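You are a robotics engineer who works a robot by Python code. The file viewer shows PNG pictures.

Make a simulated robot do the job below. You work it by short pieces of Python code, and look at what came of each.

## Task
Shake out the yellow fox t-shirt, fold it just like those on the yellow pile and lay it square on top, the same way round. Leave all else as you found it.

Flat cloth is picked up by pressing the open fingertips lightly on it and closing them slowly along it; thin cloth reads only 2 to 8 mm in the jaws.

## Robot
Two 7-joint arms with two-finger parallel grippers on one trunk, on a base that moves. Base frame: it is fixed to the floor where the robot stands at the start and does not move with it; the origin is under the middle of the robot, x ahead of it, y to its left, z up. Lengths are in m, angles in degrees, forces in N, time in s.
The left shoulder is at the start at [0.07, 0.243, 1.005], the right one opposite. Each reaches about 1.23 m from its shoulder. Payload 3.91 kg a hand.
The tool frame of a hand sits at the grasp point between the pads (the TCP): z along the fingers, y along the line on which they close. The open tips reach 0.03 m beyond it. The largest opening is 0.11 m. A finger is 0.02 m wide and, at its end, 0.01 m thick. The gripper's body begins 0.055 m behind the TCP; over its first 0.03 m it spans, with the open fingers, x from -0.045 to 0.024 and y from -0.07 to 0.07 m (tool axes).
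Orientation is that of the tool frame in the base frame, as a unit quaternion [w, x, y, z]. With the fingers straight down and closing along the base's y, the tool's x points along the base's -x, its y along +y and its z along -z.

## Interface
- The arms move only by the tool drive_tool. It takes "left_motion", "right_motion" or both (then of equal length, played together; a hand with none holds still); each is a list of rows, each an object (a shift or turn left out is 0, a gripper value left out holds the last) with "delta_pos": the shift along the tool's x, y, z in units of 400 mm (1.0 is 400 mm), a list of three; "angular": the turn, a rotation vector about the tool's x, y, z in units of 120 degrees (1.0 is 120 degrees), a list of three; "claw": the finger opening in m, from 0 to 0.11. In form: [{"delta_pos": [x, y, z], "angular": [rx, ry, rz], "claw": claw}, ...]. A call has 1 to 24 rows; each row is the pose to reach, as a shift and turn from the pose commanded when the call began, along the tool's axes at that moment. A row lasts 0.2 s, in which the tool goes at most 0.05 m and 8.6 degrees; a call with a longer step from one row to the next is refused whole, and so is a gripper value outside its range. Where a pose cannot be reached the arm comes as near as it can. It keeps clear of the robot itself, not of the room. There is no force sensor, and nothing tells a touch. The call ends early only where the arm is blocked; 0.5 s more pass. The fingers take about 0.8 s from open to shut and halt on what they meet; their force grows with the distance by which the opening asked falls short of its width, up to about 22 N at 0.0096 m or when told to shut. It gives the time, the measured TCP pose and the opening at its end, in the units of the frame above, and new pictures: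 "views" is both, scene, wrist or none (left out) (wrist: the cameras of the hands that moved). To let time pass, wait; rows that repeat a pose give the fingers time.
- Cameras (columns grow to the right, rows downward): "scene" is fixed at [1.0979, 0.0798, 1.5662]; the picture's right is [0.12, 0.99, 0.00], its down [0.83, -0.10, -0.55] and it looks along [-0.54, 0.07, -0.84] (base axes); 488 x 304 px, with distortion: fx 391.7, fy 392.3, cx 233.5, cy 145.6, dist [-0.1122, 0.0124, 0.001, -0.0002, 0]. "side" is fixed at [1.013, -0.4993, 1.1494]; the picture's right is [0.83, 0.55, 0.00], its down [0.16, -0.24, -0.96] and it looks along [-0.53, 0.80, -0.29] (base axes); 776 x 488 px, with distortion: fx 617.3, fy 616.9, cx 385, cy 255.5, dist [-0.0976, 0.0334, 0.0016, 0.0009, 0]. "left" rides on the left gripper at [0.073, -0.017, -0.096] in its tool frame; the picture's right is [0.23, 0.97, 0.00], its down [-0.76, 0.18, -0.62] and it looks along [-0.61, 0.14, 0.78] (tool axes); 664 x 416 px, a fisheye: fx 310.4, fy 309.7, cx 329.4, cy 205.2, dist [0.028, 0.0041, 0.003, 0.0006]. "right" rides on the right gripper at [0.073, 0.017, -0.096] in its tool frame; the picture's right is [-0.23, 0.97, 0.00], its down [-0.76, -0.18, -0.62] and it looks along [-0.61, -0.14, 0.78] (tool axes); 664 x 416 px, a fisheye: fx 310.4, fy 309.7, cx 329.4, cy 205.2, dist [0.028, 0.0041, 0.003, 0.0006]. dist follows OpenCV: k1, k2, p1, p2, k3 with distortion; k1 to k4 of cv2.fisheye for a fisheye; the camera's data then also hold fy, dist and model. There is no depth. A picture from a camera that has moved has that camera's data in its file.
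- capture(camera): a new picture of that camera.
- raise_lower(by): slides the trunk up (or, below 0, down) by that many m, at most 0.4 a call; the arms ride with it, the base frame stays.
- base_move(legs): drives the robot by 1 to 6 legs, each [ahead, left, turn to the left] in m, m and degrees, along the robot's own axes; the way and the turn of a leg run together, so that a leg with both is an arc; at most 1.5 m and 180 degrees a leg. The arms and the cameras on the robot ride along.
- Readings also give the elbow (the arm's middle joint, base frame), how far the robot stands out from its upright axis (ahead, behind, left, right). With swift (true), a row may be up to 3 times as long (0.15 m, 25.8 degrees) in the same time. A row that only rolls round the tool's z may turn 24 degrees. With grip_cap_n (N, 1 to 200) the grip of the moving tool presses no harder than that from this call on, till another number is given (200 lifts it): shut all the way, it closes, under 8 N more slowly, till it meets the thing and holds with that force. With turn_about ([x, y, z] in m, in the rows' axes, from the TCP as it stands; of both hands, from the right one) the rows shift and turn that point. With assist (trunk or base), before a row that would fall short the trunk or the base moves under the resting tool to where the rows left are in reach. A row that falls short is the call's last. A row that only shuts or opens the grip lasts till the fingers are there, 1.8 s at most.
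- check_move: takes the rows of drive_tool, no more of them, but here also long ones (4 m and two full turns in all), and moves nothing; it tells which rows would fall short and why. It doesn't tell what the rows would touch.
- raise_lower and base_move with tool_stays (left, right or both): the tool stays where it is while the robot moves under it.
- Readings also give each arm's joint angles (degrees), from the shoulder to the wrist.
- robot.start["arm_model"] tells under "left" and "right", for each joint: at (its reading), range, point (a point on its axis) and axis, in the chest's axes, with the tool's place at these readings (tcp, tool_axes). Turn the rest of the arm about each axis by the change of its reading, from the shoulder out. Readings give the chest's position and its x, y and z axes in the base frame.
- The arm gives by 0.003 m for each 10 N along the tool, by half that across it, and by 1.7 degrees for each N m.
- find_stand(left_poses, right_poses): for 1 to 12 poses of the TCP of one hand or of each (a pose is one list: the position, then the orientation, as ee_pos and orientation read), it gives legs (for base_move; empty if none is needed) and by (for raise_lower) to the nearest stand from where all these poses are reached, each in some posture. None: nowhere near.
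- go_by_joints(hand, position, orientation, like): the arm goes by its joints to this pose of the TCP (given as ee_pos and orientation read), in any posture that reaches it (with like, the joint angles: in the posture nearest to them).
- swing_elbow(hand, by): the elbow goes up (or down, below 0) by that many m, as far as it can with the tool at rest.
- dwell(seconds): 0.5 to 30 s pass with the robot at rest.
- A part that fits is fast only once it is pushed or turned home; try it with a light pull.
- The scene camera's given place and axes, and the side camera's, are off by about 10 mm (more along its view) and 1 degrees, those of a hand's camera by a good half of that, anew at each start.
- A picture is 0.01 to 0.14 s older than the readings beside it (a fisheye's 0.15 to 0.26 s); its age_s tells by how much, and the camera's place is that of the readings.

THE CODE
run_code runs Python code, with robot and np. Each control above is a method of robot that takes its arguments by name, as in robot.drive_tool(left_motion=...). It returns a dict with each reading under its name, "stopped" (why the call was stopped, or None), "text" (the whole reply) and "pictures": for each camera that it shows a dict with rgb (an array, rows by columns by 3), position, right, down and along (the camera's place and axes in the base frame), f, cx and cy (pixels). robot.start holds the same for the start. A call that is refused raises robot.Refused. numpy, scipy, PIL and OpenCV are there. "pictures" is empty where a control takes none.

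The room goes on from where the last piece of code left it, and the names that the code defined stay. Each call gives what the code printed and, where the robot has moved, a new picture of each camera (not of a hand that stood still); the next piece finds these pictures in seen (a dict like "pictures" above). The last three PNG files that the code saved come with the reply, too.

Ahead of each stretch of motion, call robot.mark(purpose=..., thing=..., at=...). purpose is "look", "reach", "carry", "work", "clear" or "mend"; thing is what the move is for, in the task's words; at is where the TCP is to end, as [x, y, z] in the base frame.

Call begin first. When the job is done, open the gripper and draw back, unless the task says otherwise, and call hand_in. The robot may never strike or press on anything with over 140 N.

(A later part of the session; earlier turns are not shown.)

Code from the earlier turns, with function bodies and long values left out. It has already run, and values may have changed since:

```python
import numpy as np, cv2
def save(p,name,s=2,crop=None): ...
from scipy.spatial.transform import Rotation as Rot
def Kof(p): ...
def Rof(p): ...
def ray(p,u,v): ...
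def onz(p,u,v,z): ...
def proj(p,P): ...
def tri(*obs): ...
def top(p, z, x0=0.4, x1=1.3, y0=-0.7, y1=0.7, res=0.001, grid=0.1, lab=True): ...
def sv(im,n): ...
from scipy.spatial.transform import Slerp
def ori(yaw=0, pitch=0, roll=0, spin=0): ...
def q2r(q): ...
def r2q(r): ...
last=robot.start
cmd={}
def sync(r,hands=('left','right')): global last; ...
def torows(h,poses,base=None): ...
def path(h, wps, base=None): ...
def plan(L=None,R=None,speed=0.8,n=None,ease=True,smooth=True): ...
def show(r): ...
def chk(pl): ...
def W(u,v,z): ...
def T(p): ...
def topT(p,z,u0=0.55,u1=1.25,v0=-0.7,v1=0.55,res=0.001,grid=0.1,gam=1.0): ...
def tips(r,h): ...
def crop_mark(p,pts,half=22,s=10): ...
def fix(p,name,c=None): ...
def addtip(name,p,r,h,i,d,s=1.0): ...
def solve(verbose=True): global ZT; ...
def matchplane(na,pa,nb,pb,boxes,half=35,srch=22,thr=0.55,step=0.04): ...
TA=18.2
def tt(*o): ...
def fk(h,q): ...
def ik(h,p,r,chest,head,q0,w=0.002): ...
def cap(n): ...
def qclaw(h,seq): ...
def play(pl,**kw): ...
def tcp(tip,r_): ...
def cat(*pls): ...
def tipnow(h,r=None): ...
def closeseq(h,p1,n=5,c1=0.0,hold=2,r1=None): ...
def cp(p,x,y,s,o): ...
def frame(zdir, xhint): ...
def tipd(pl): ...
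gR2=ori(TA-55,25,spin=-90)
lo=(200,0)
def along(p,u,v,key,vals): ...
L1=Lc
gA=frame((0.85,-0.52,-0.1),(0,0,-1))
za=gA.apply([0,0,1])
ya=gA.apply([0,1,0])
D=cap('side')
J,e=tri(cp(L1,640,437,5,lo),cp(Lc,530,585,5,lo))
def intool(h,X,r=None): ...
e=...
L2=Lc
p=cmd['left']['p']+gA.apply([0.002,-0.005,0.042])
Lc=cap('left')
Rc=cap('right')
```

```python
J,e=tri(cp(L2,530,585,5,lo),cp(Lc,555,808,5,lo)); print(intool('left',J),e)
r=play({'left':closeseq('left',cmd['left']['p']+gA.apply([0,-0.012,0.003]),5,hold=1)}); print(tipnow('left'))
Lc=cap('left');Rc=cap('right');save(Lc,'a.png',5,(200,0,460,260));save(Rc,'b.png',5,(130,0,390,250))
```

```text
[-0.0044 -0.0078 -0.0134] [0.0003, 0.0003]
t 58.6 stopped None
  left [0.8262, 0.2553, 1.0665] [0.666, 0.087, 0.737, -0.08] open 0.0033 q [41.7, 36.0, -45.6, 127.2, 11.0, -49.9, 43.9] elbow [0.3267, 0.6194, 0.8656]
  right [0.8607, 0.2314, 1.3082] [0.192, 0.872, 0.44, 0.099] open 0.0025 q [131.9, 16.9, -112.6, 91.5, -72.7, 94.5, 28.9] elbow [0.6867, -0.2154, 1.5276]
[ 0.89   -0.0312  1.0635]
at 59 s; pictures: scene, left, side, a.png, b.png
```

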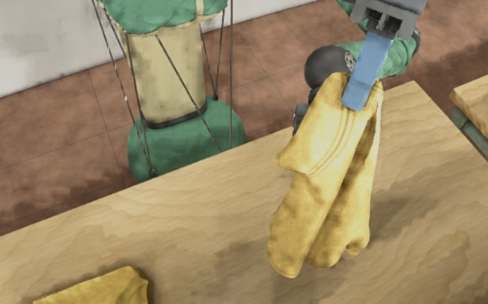

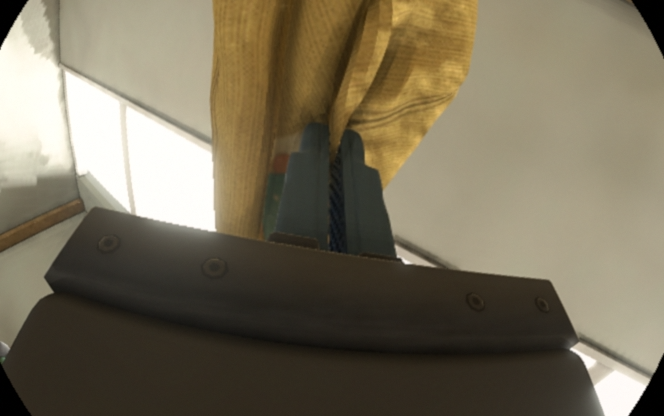

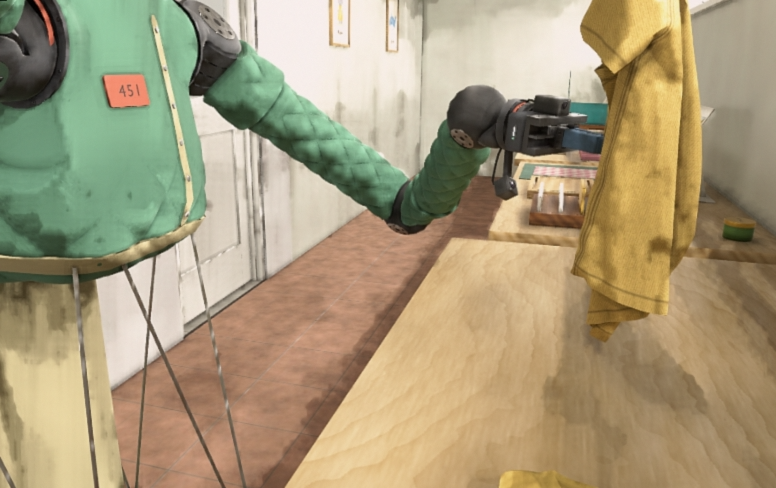

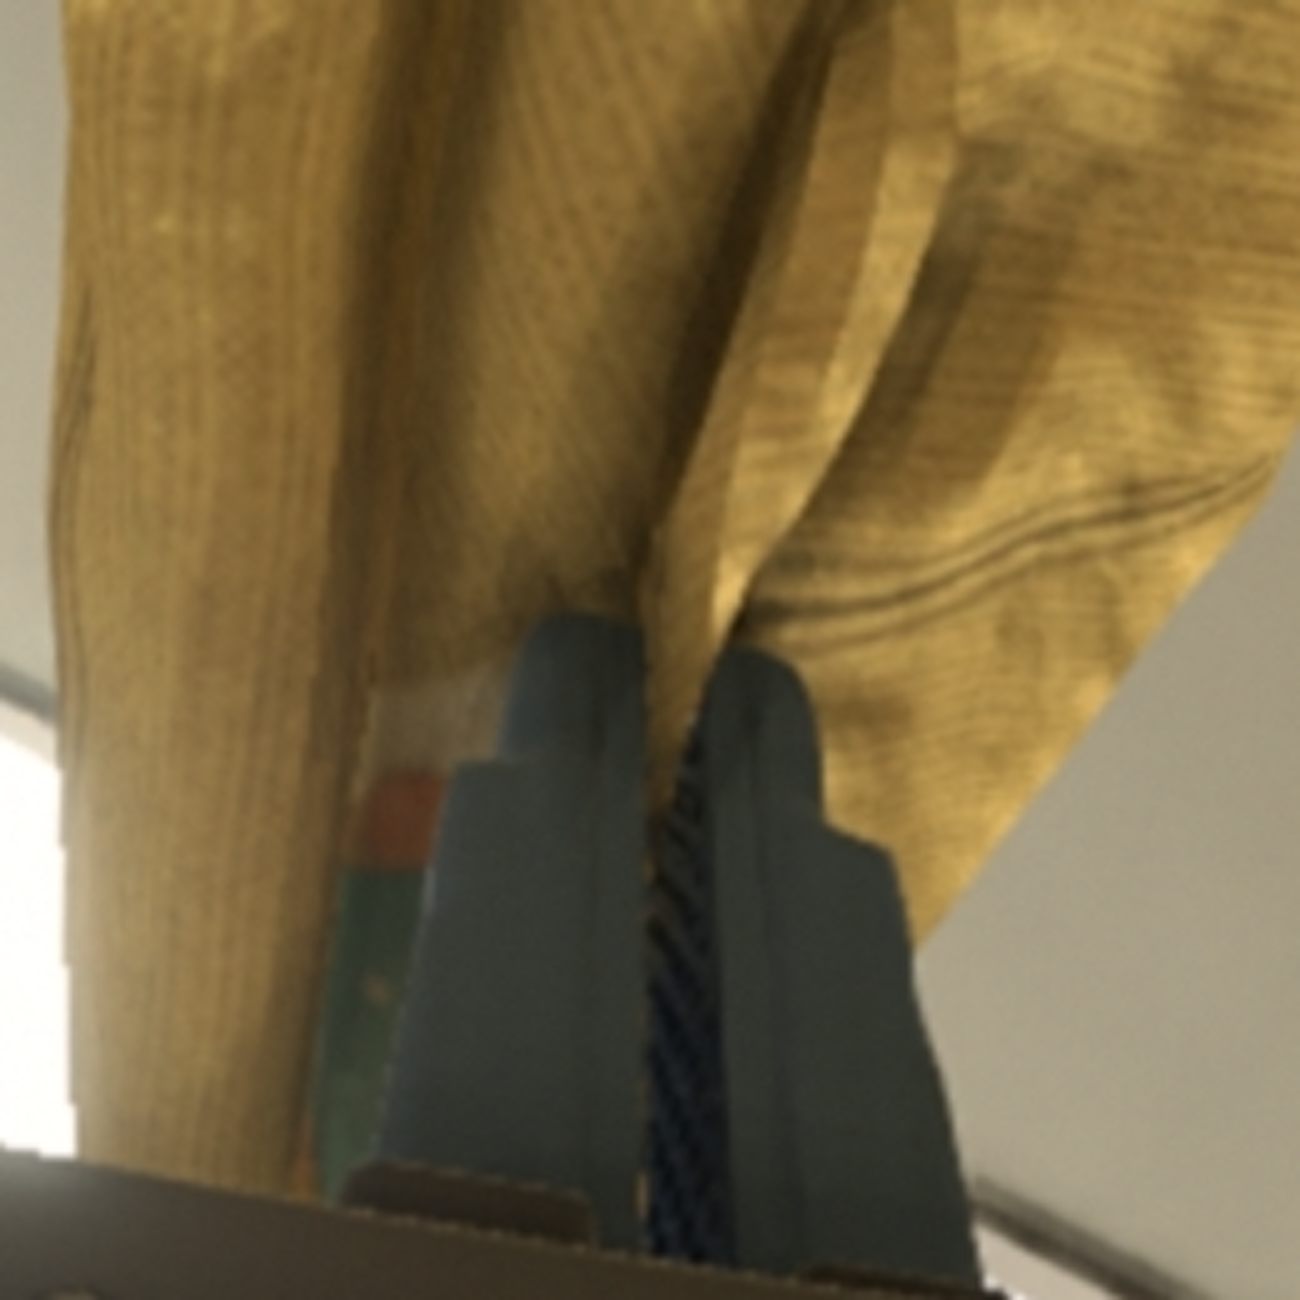

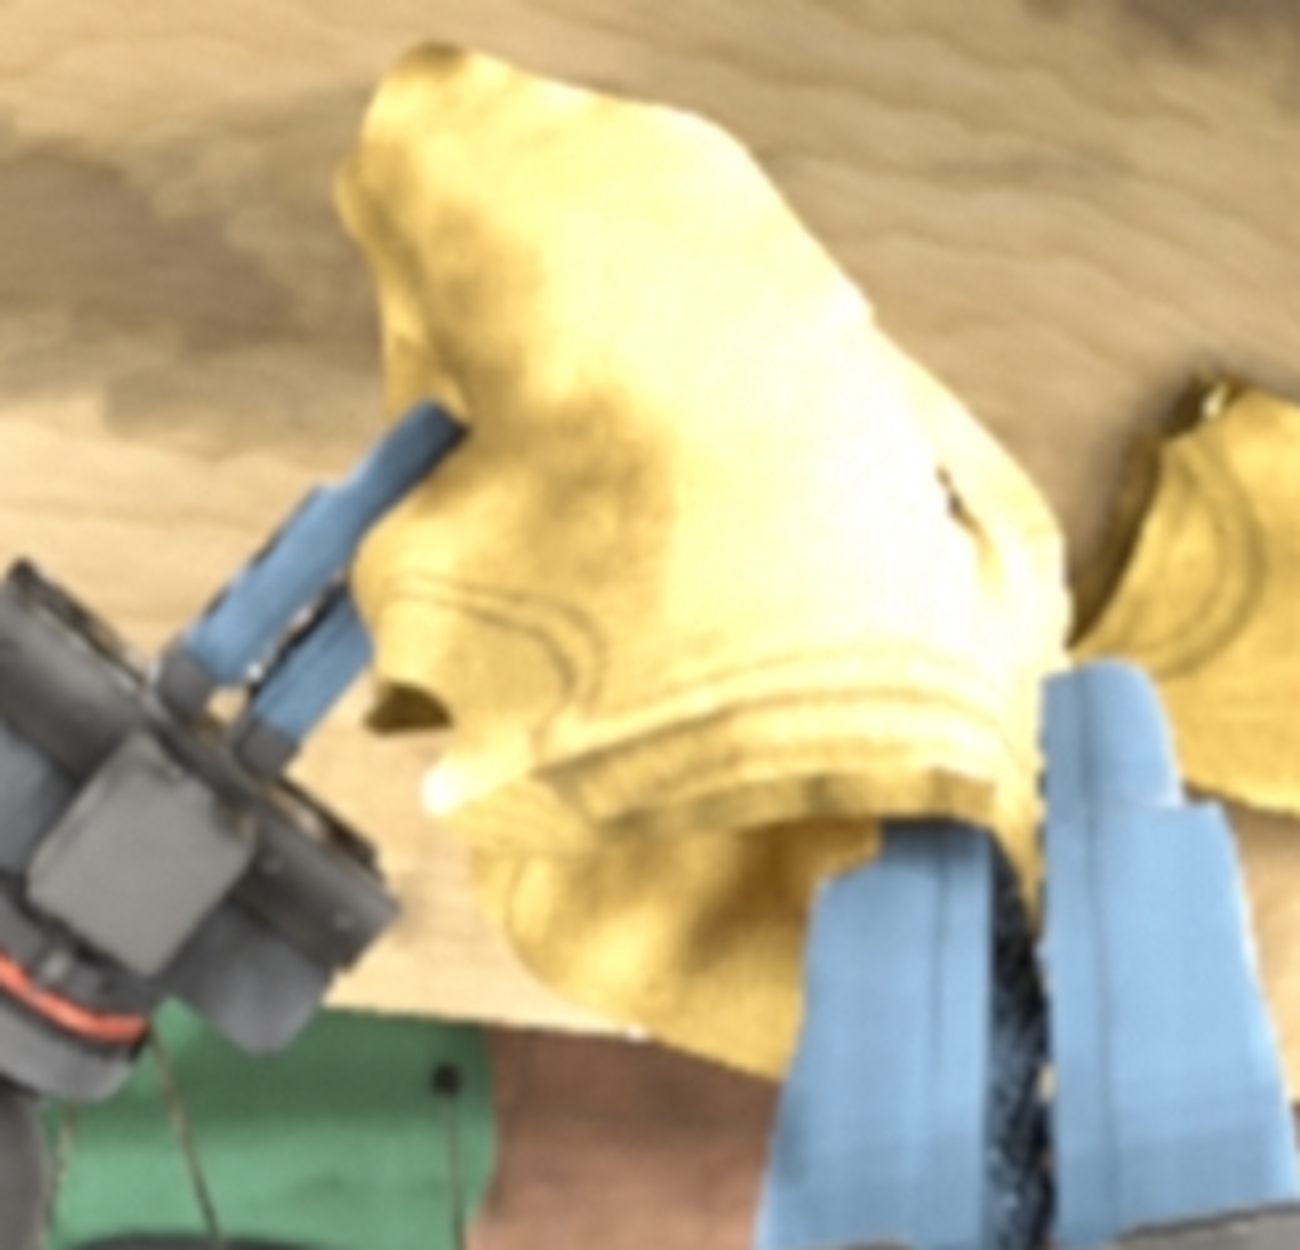

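```python
def sl(a,b,t): return Slerp([0,1],Rot.concatenate([a,b]))(t)
g=ori(TA,25,spin=-90)
mL=sl(gA,g,0.45); mR=sl(gR2,g,0.5)
eL=tcp(W(0.88,0.22,1.29),g); eR=tcp(W(0.88,-0.02,1.29),g)
pl=plan(L=[(tcp(W(0.885,0.125,1.13),mL),mL),(eL,g)],R=[(tcp(W(0.89,-0.04,1.285),mR),mR),(eR,g)],speed=0.8)
print(tipd(pl)); c=chk(pl)
robot.mark(purpose='work',thing='yellow fox t-shirt',at=eL.tolist())
if 'every row' in c['text']:
    r=play(pl); print(tipnow('left'),tipnow('right'))
    S=cap('scene');D=cap('side');save(S,'a.png',3)
```

```text
[0.22, 0.22, 0.22, 0.222, 0.224, 0.226, 0.227, 0.227, 0.228, 0.229, 0.231, 0.233, 0.236, 0.239, 0.24]
15 rows: every row is in reach
t 62.5 stopped None
  left [0.754, 0.4796, 1.3204] [0.127, 0.574, 0.79, 0.173] open 0.0032 q [98.5, 51.0, -64.4, 108.2, 83.6, -104.9, -35.8] elbow [0.3291, 0.7285, 1.2556]
  right [0.8272, 0.2522, 1.3187] [0.127, 0.573, 0.79, 0.175] open 0.0025 q [128.5, 24.4, -103.0, 100.6, -79.6, 80.4, -16.1] elbow [0.7031, -0.2814, 1.4914]
  off left [-0.0012 -0.0003  0.0032] 0.3
  off right [-0.003   0.0003  0.0015] 0.1
[0.8787 0.22   1.2932] [ 0.8773 -0.0188  1.2915]
at 63 s; pictures: scene, right, left, side, a.png
```

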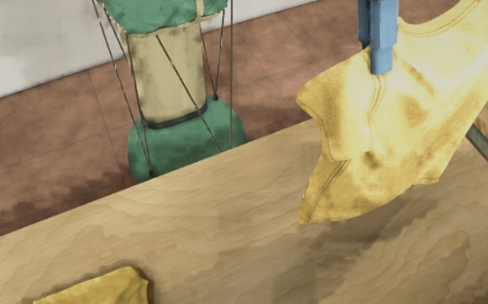

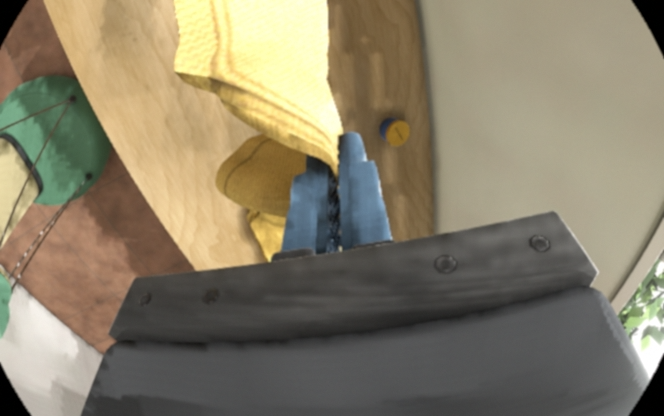

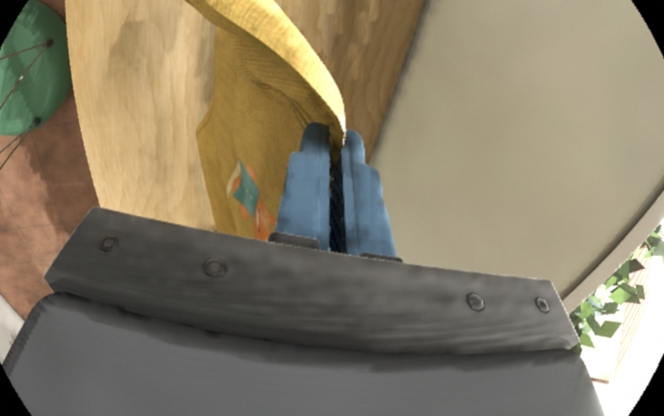

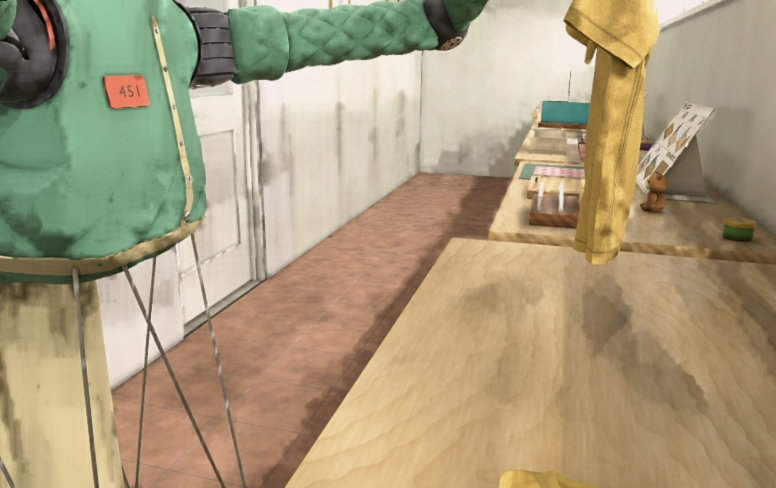

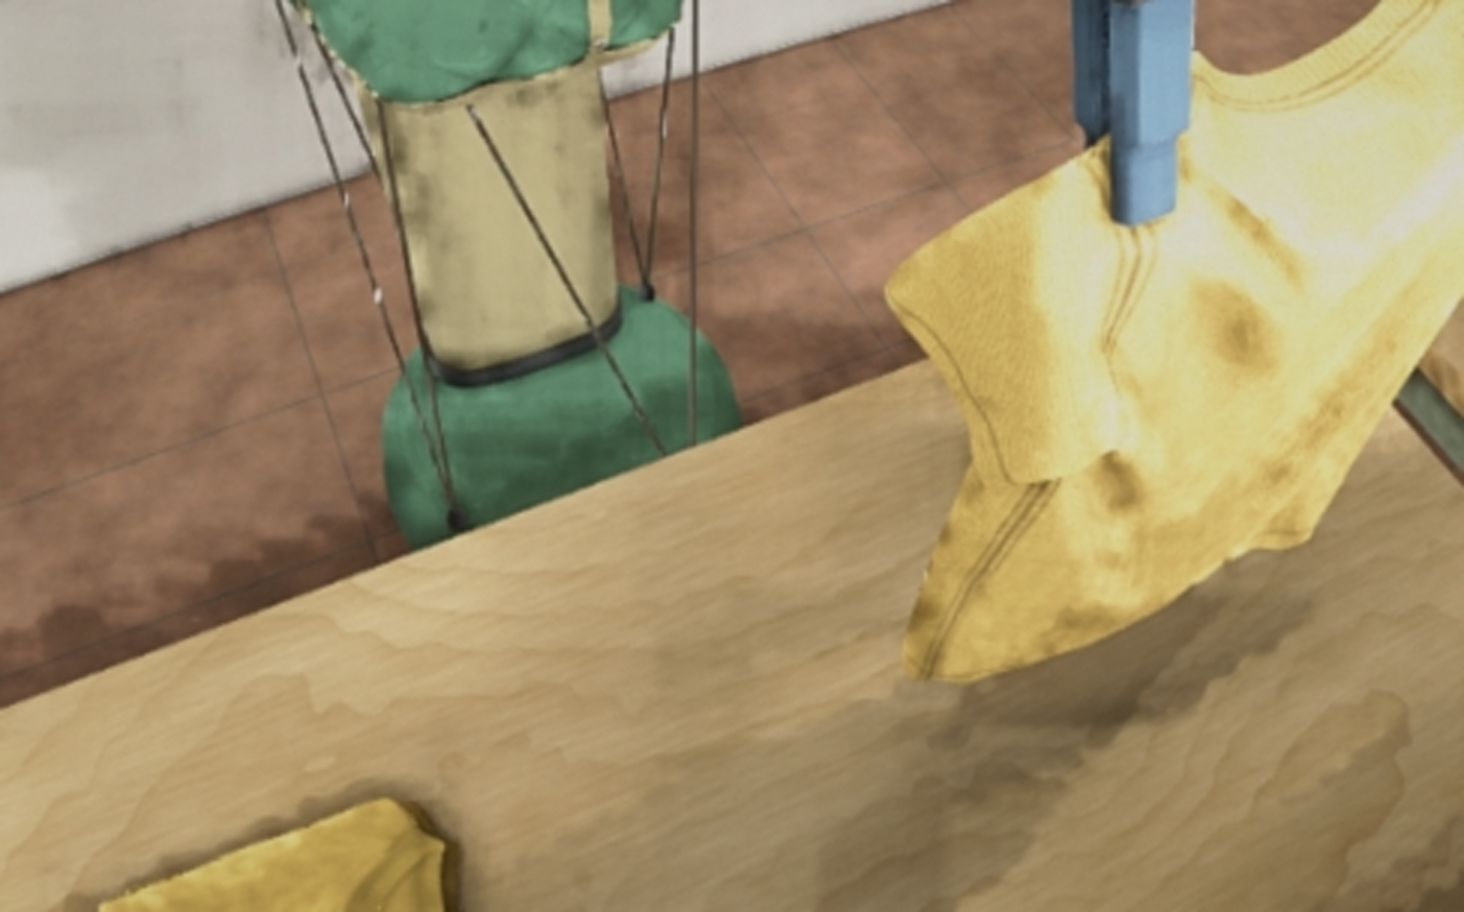

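```python
robot.mark(purpose='work',thing='shake out the yellow fox t-shirt',at=eL.tolist())
seq=[(-0.01,0.05),(-0.02,0.09)]+[(0.025,-0.035),(0.025,-0.035),(-0.02,0.09),(-0.02,0.09)]*2+[(0.025,-0.035),(0.025,-0.035),(0.015,-0.01),(0.01,0.0)]
pl={'left':[(eL+W(a,-0.003,b),g,0.0) for a,b in seq],'right':[(eR+W(a,0.003,b),g,0.0) for a,b in seq]}
r=play(pl,swift=True); print(tipnow('left'),tipnow('right'))
```

```text
t 65.9 stopped None
  left [0.772, 0.488, 1.3122] [0.126, 0.572, 0.793, 0.17] open 0.0032 q [103.9, 51.7, -72.2, 107.1, 85.6, -100.5, -35.8] elbow [0.3218, 0.7296, 1.2837]
  right [0.8466, 0.263, 1.3107] [0.127, 0.572, 0.791, 0.174] open 0.0025 q [127.7, 23.8, -103.2, 99.0, -80.3, 80.2, -17.1] elbow [0.7096, -0.2705, 1.489]
  off left [ 0.0063  0.0078 -0.005 ] 0.7
  off right [ 0.0079  0.0051 -0.0065] 0.2
[0.8982 0.2223 1.2849] [ 0.899  -0.0146  1.2835]
at 66 s; pictures: scene, right, left, side
```

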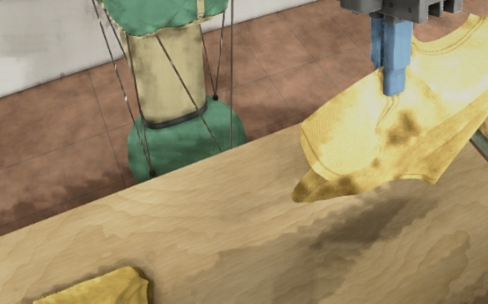

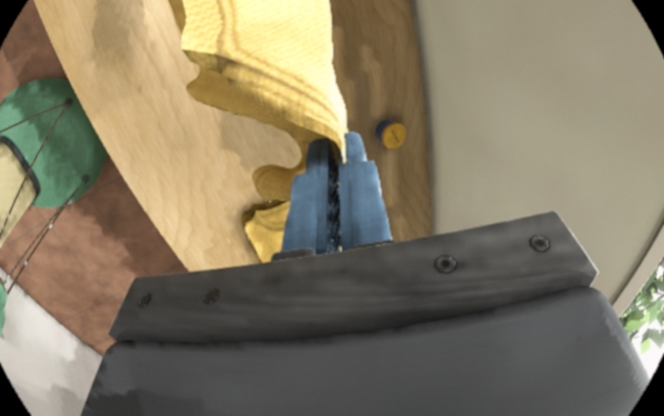

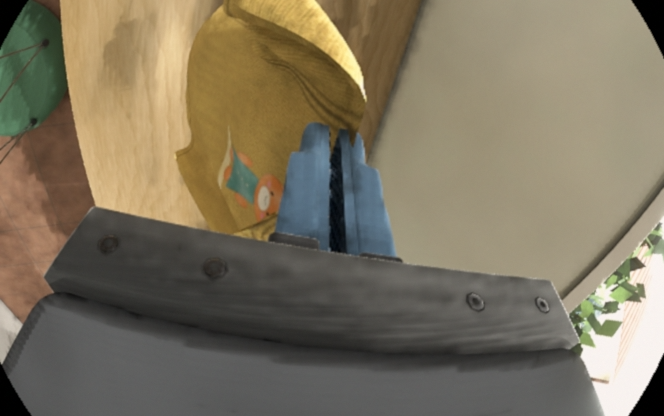

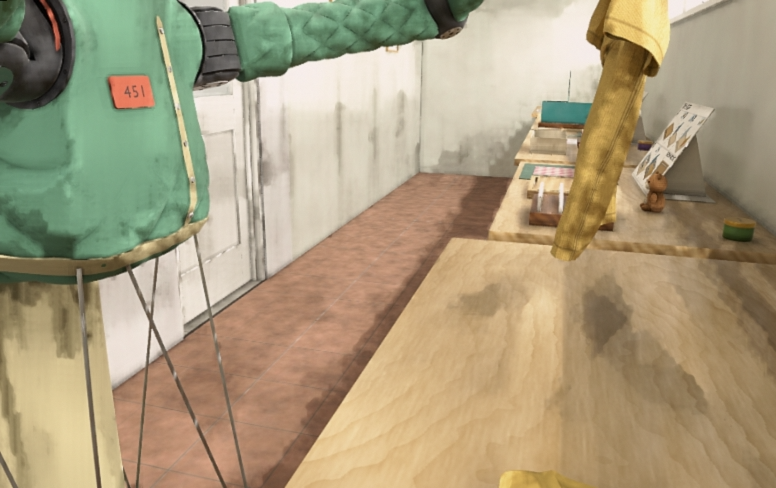

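```python
S=cap('scene');D=cap('side');Lc=cap('left');Rc=cap('right');save(S,'a.png',3);save(D,'b.png',4,(500,0,776,300));sv(np.hstack([Lc['rgb'],Rc['rgb']]),'c.png')
```

```text
at 69 s; pictures: a.png, b.png, c.png
```

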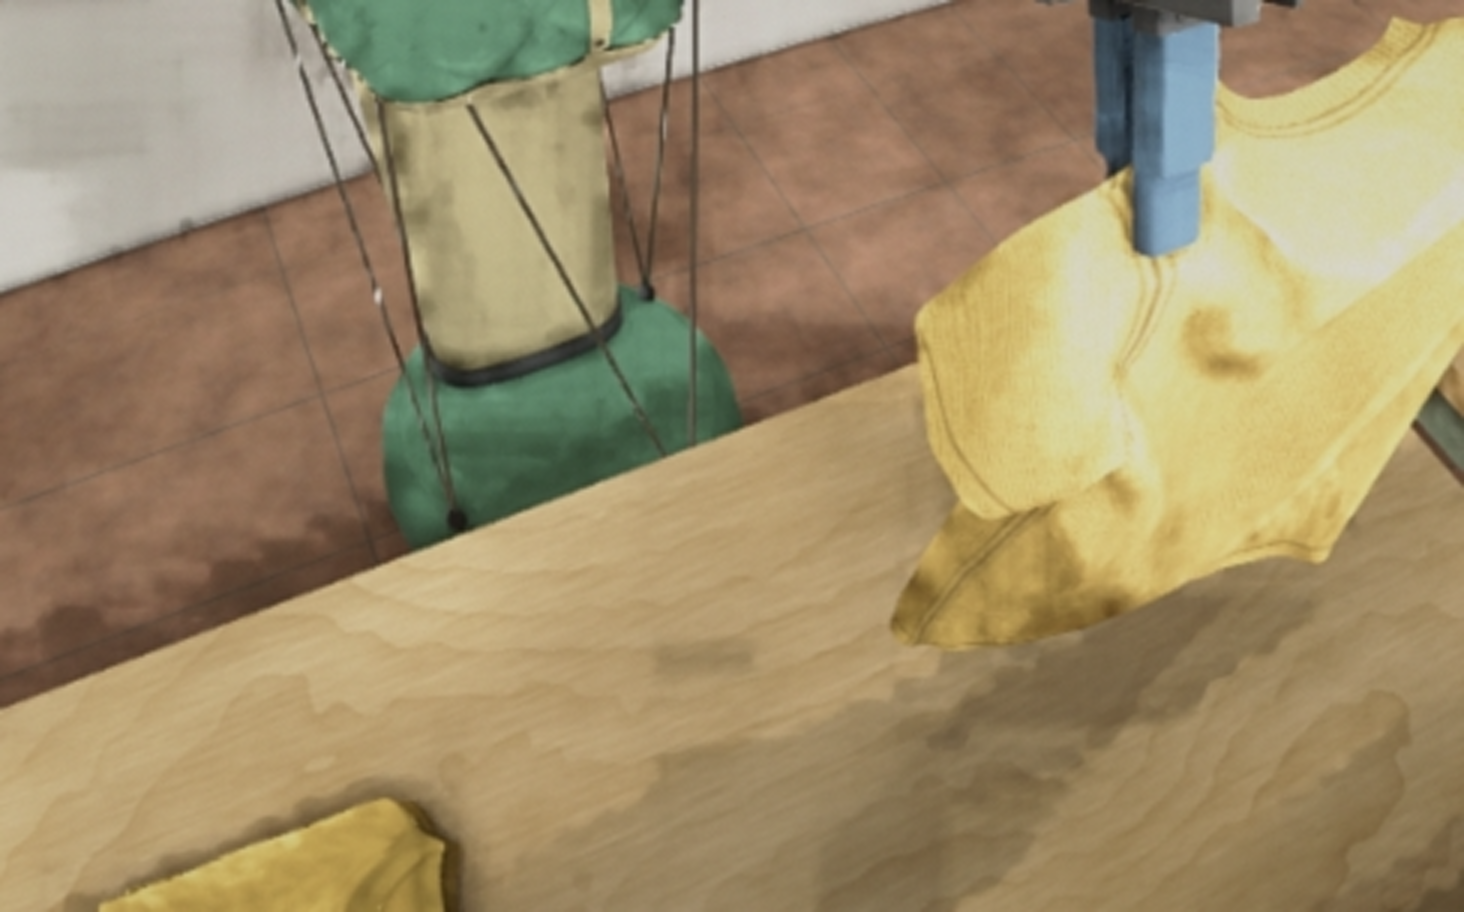

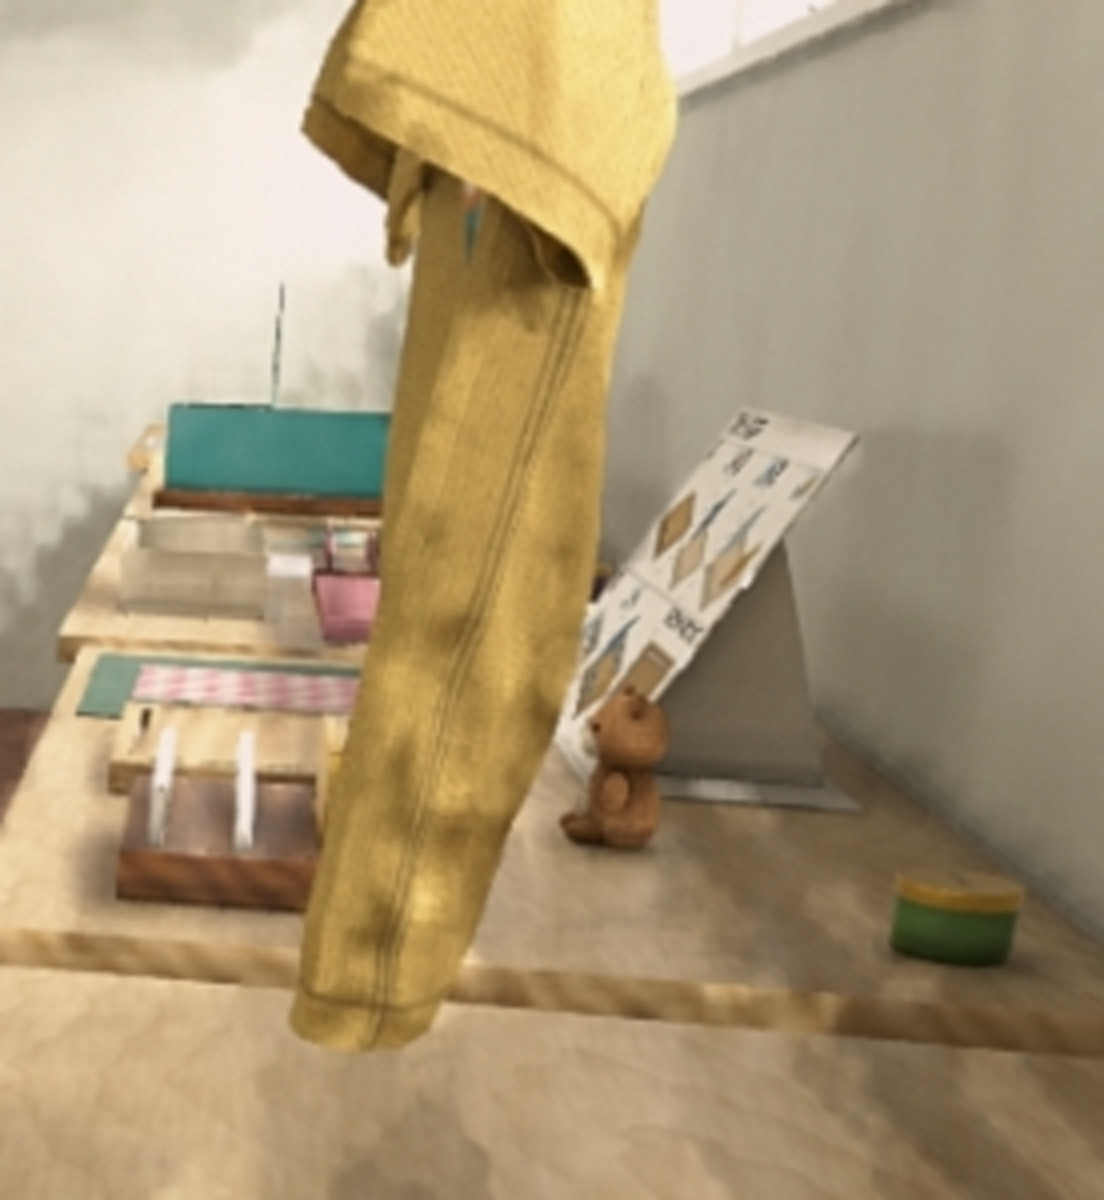

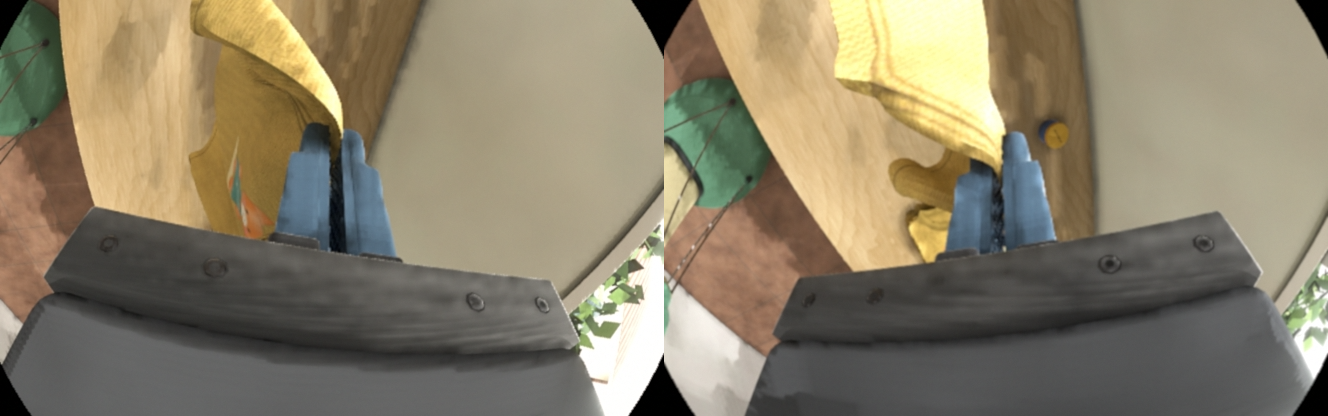

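```python
S=cap('scene');D=cap('side'); save(S,'a.png',3)
print(tt((S,915/3,643/3),(D,592,262)))
vc=0.115; hw=0.123
def both(wps,hw=hw,vc=vc):
    L=[];R=[]
    for u,z,pt in wps:
        gg=ori(TA,pt,spin=-90); L.append((tcp(W(u,vc+hw,z),gg),gg,0.0)); R.append((tcp(W(u+0.008,vc-hw,z),gg),gg,0.0))
    return {'left':L,'right':R}
lay=[(0.915,1.288,25),(0.96,1.282,25),(1.007,1.272,25),(1.054,1.26,25),(1.10,1.247,25),(1.135,1.23,25),(1.125,1.205,25),(1.09,1.175,26),(1.05,1.148,28),(1.015,1.118,30),(0.982,1.086,32),(0.95,1.053,34),(0.918,1.02,36),(0.886,0.988,38),(0.853,0.957,40),(0.82,0.93,42),(0.787,0.906,44),(0.754,0.885,46),(0.722,0.866,48),(0.692,0.85,50),(0.665,0.837,50),(0.643,0.827,50),(0.628,0.821,50)]
pl=both(lay); c=chk(pl)
for h in pl:
    P=np.array([cmd[h]['p']]+[p[0] for p in pl[h]]); print(np.linalg.norm(np.diff(P,axis=0),axis=1).round(3))
ch=np.array(last['chest position'])
for h in pl:
    q,e,ea,el=ik(h,pl[h][-1][0],pl[h][-1][1],ch,17.9,np.array(last[h+'_joint angles'])); print(q,e,ea,T(el).round(2))
```

```text
(array([ 0.866, -0.031,  0.924]), [0.0003, 0.0003])
23 rows: left hand would fall short: row 20, 21, 22, 23 (row 20: joint 4 at its end (1 is at the shoulder); short by 0.008 m and 0.0 degrees; the last pose is in reach with the trunk moved by 0.1 m; with assist the robot looks for a place from which the rows are in reach)
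[0.033 0.045 0.048 0.049 0.048 0.039 0.027 0.047 0.049 0.047 0.047 0.047
 0.047 0.046 0.046 0.044 0.042 0.04  0.038 0.035 0.03  0.024 0.016]
[0.034 0.045 0.048 0.049 0.048 0.039 0.027 0.047 0.049 0.047 0.047 0.047
 0.047 0.046 0.046 0.044 0.042 0.04  0.038 0.035 0.03  0.024 0.016]
[ 55.  73. -96. 141.   0. -66.   2.] 0.068 1.4 [0.35 0.7  1.08]
[  90.   13. -124.  137. -153.  101.   43.] 0.0 0.0 [ 0.72 -0.38  1.17]
at 70 s; pictures: scene, right, left, side, a.png
```

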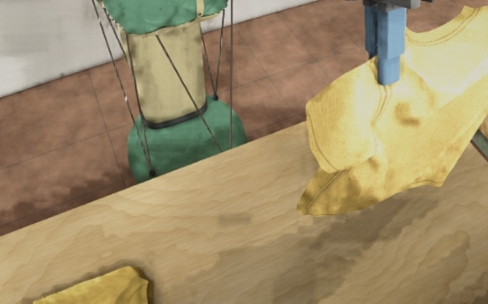

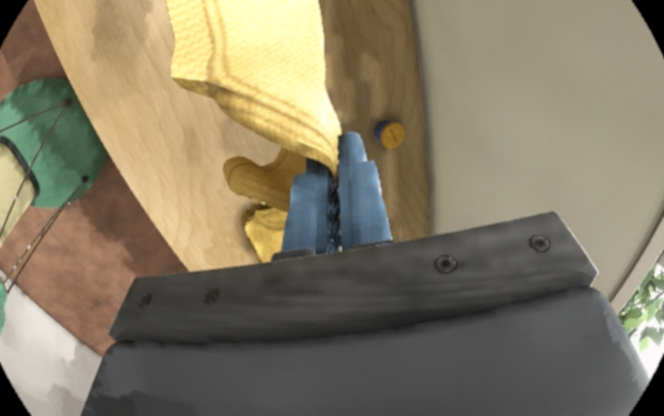

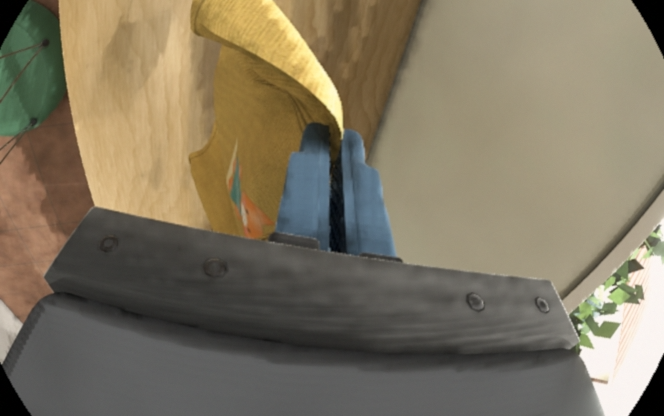

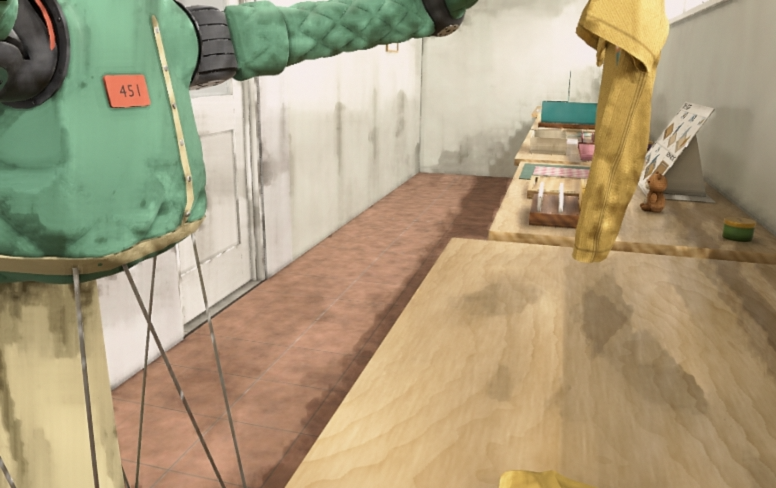

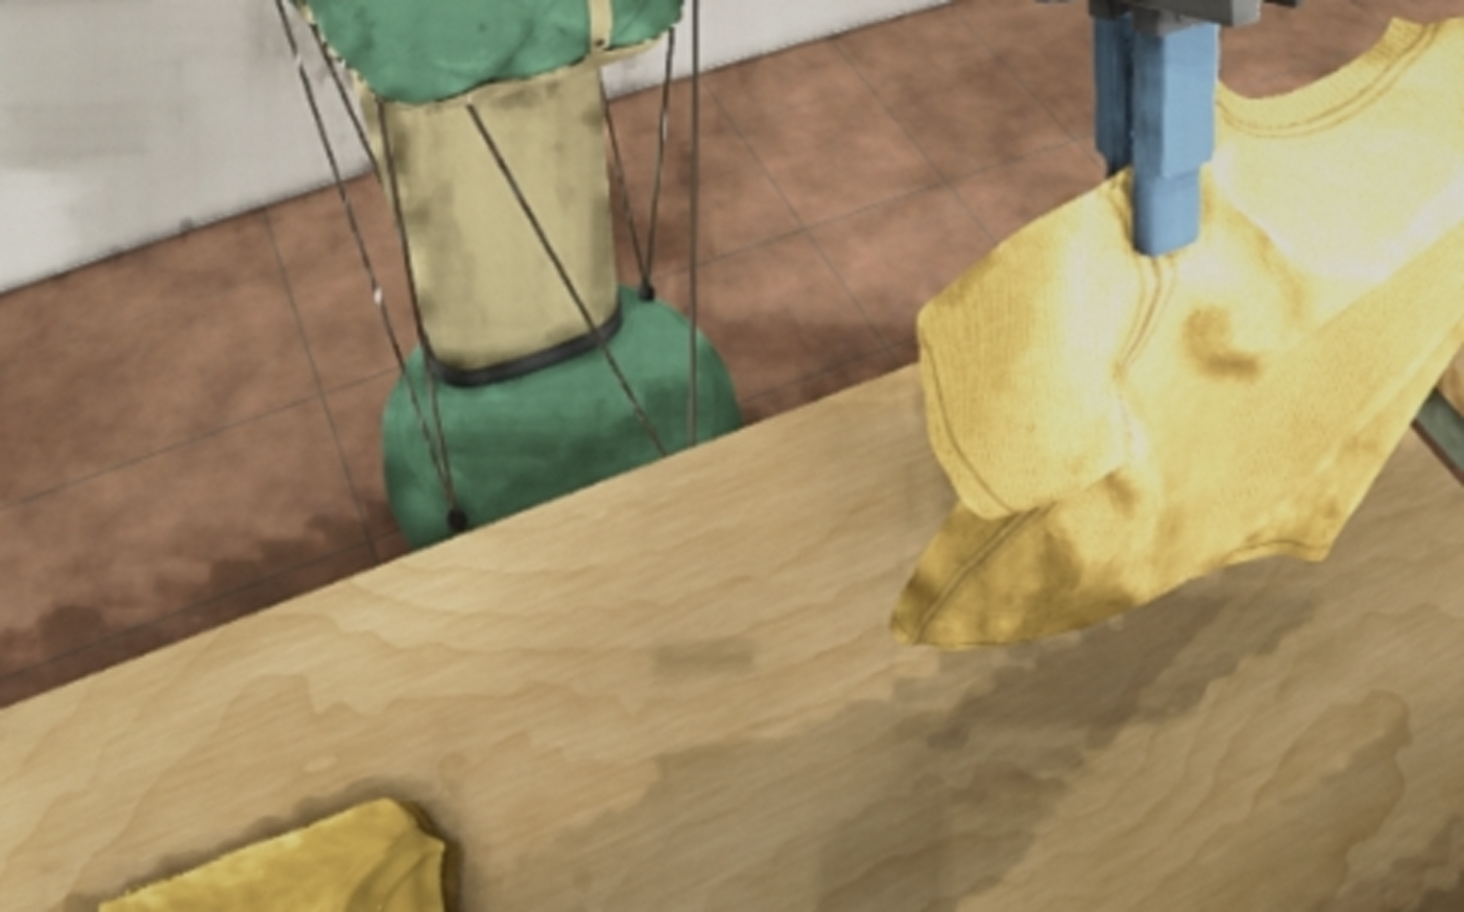

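```python
robot.mark(purpose='work',thing='lay the yellow fox t-shirt flat',at=pl['left'][-1][0].tolist())
r=robot.raise_lower(by=0.12,tool_stays='both'); show(r); sync(r)
c=chk(pl)
```

```text
t 72.5 stopped None
  left [0.7634, 0.4789, 1.3199] [0.128, 0.571, 0.791, 0.176] open 0.0032 q [97.1, 55.4, -76.3, 114.1, 79.7, -92.9, -32.6] elbow [0.3028, 0.7453, 1.3559]
  right [0.8404, 0.2558, 1.3164] [0.128, 0.572, 0.791, 0.178] open 0.0025 q [122.9, 24.5, -108.1, 105.8, -87.8, 73.5, -10.1] elbow [0.7318, -0.2727, 1.5706]
23 rows: every row is in reach
at 73 s; pictures: scene, side
```

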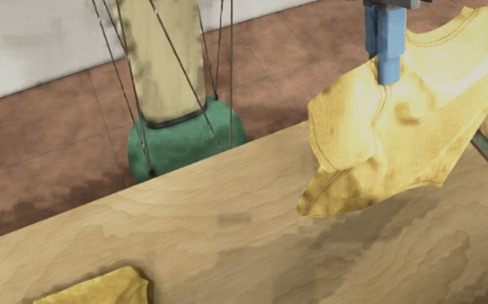

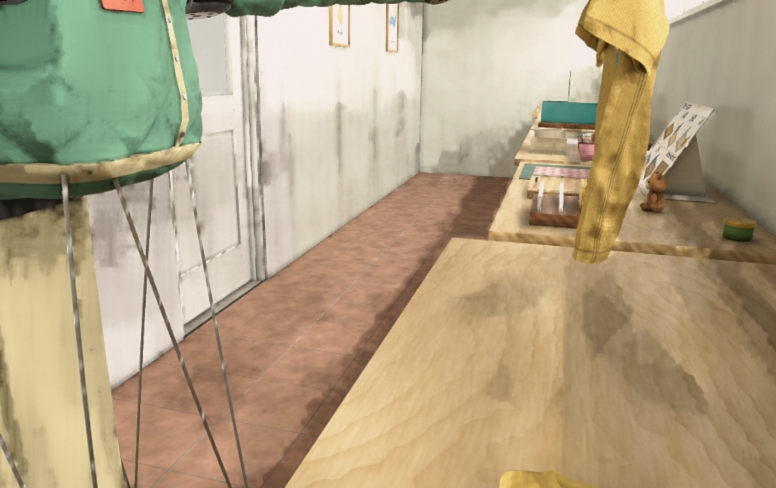

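```python
r=play({h:v[:15] for h,v in pl.items()}); print(tipnow('left'),tipnow('right'))
S=cap('scene');D=cap('side');save(S,'a.png',3);save(D,'b.png',4,(476,100,776,400))
```

```text
t 76.7 stopped None
  left [0.7177, 0.4892, 0.9817] [0.199, 0.553, 0.761, 0.274] open 0.0032 q [69.7, 63.6, -87.4, 124.8, 35.1, -66.7, -17.1] elbow [0.2159, 0.762, 1.2117]
  right [0.7997, 0.2566, 0.9809] [0.199, 0.551, 0.762, 0.276] open 0.0025 q [102.8, 18.0, -124.0, 115.0, -135.2, 67.9, 24.4] elbow [0.797, -0.19, 1.4003]
  off left [0.     0.0027 0.0017] 0.5
[0.8537 0.2405 0.9586] [ 0.859  -0.006   0.9578]
at 77 s; pictures: scene, right, left, side, a.png, b.png
```

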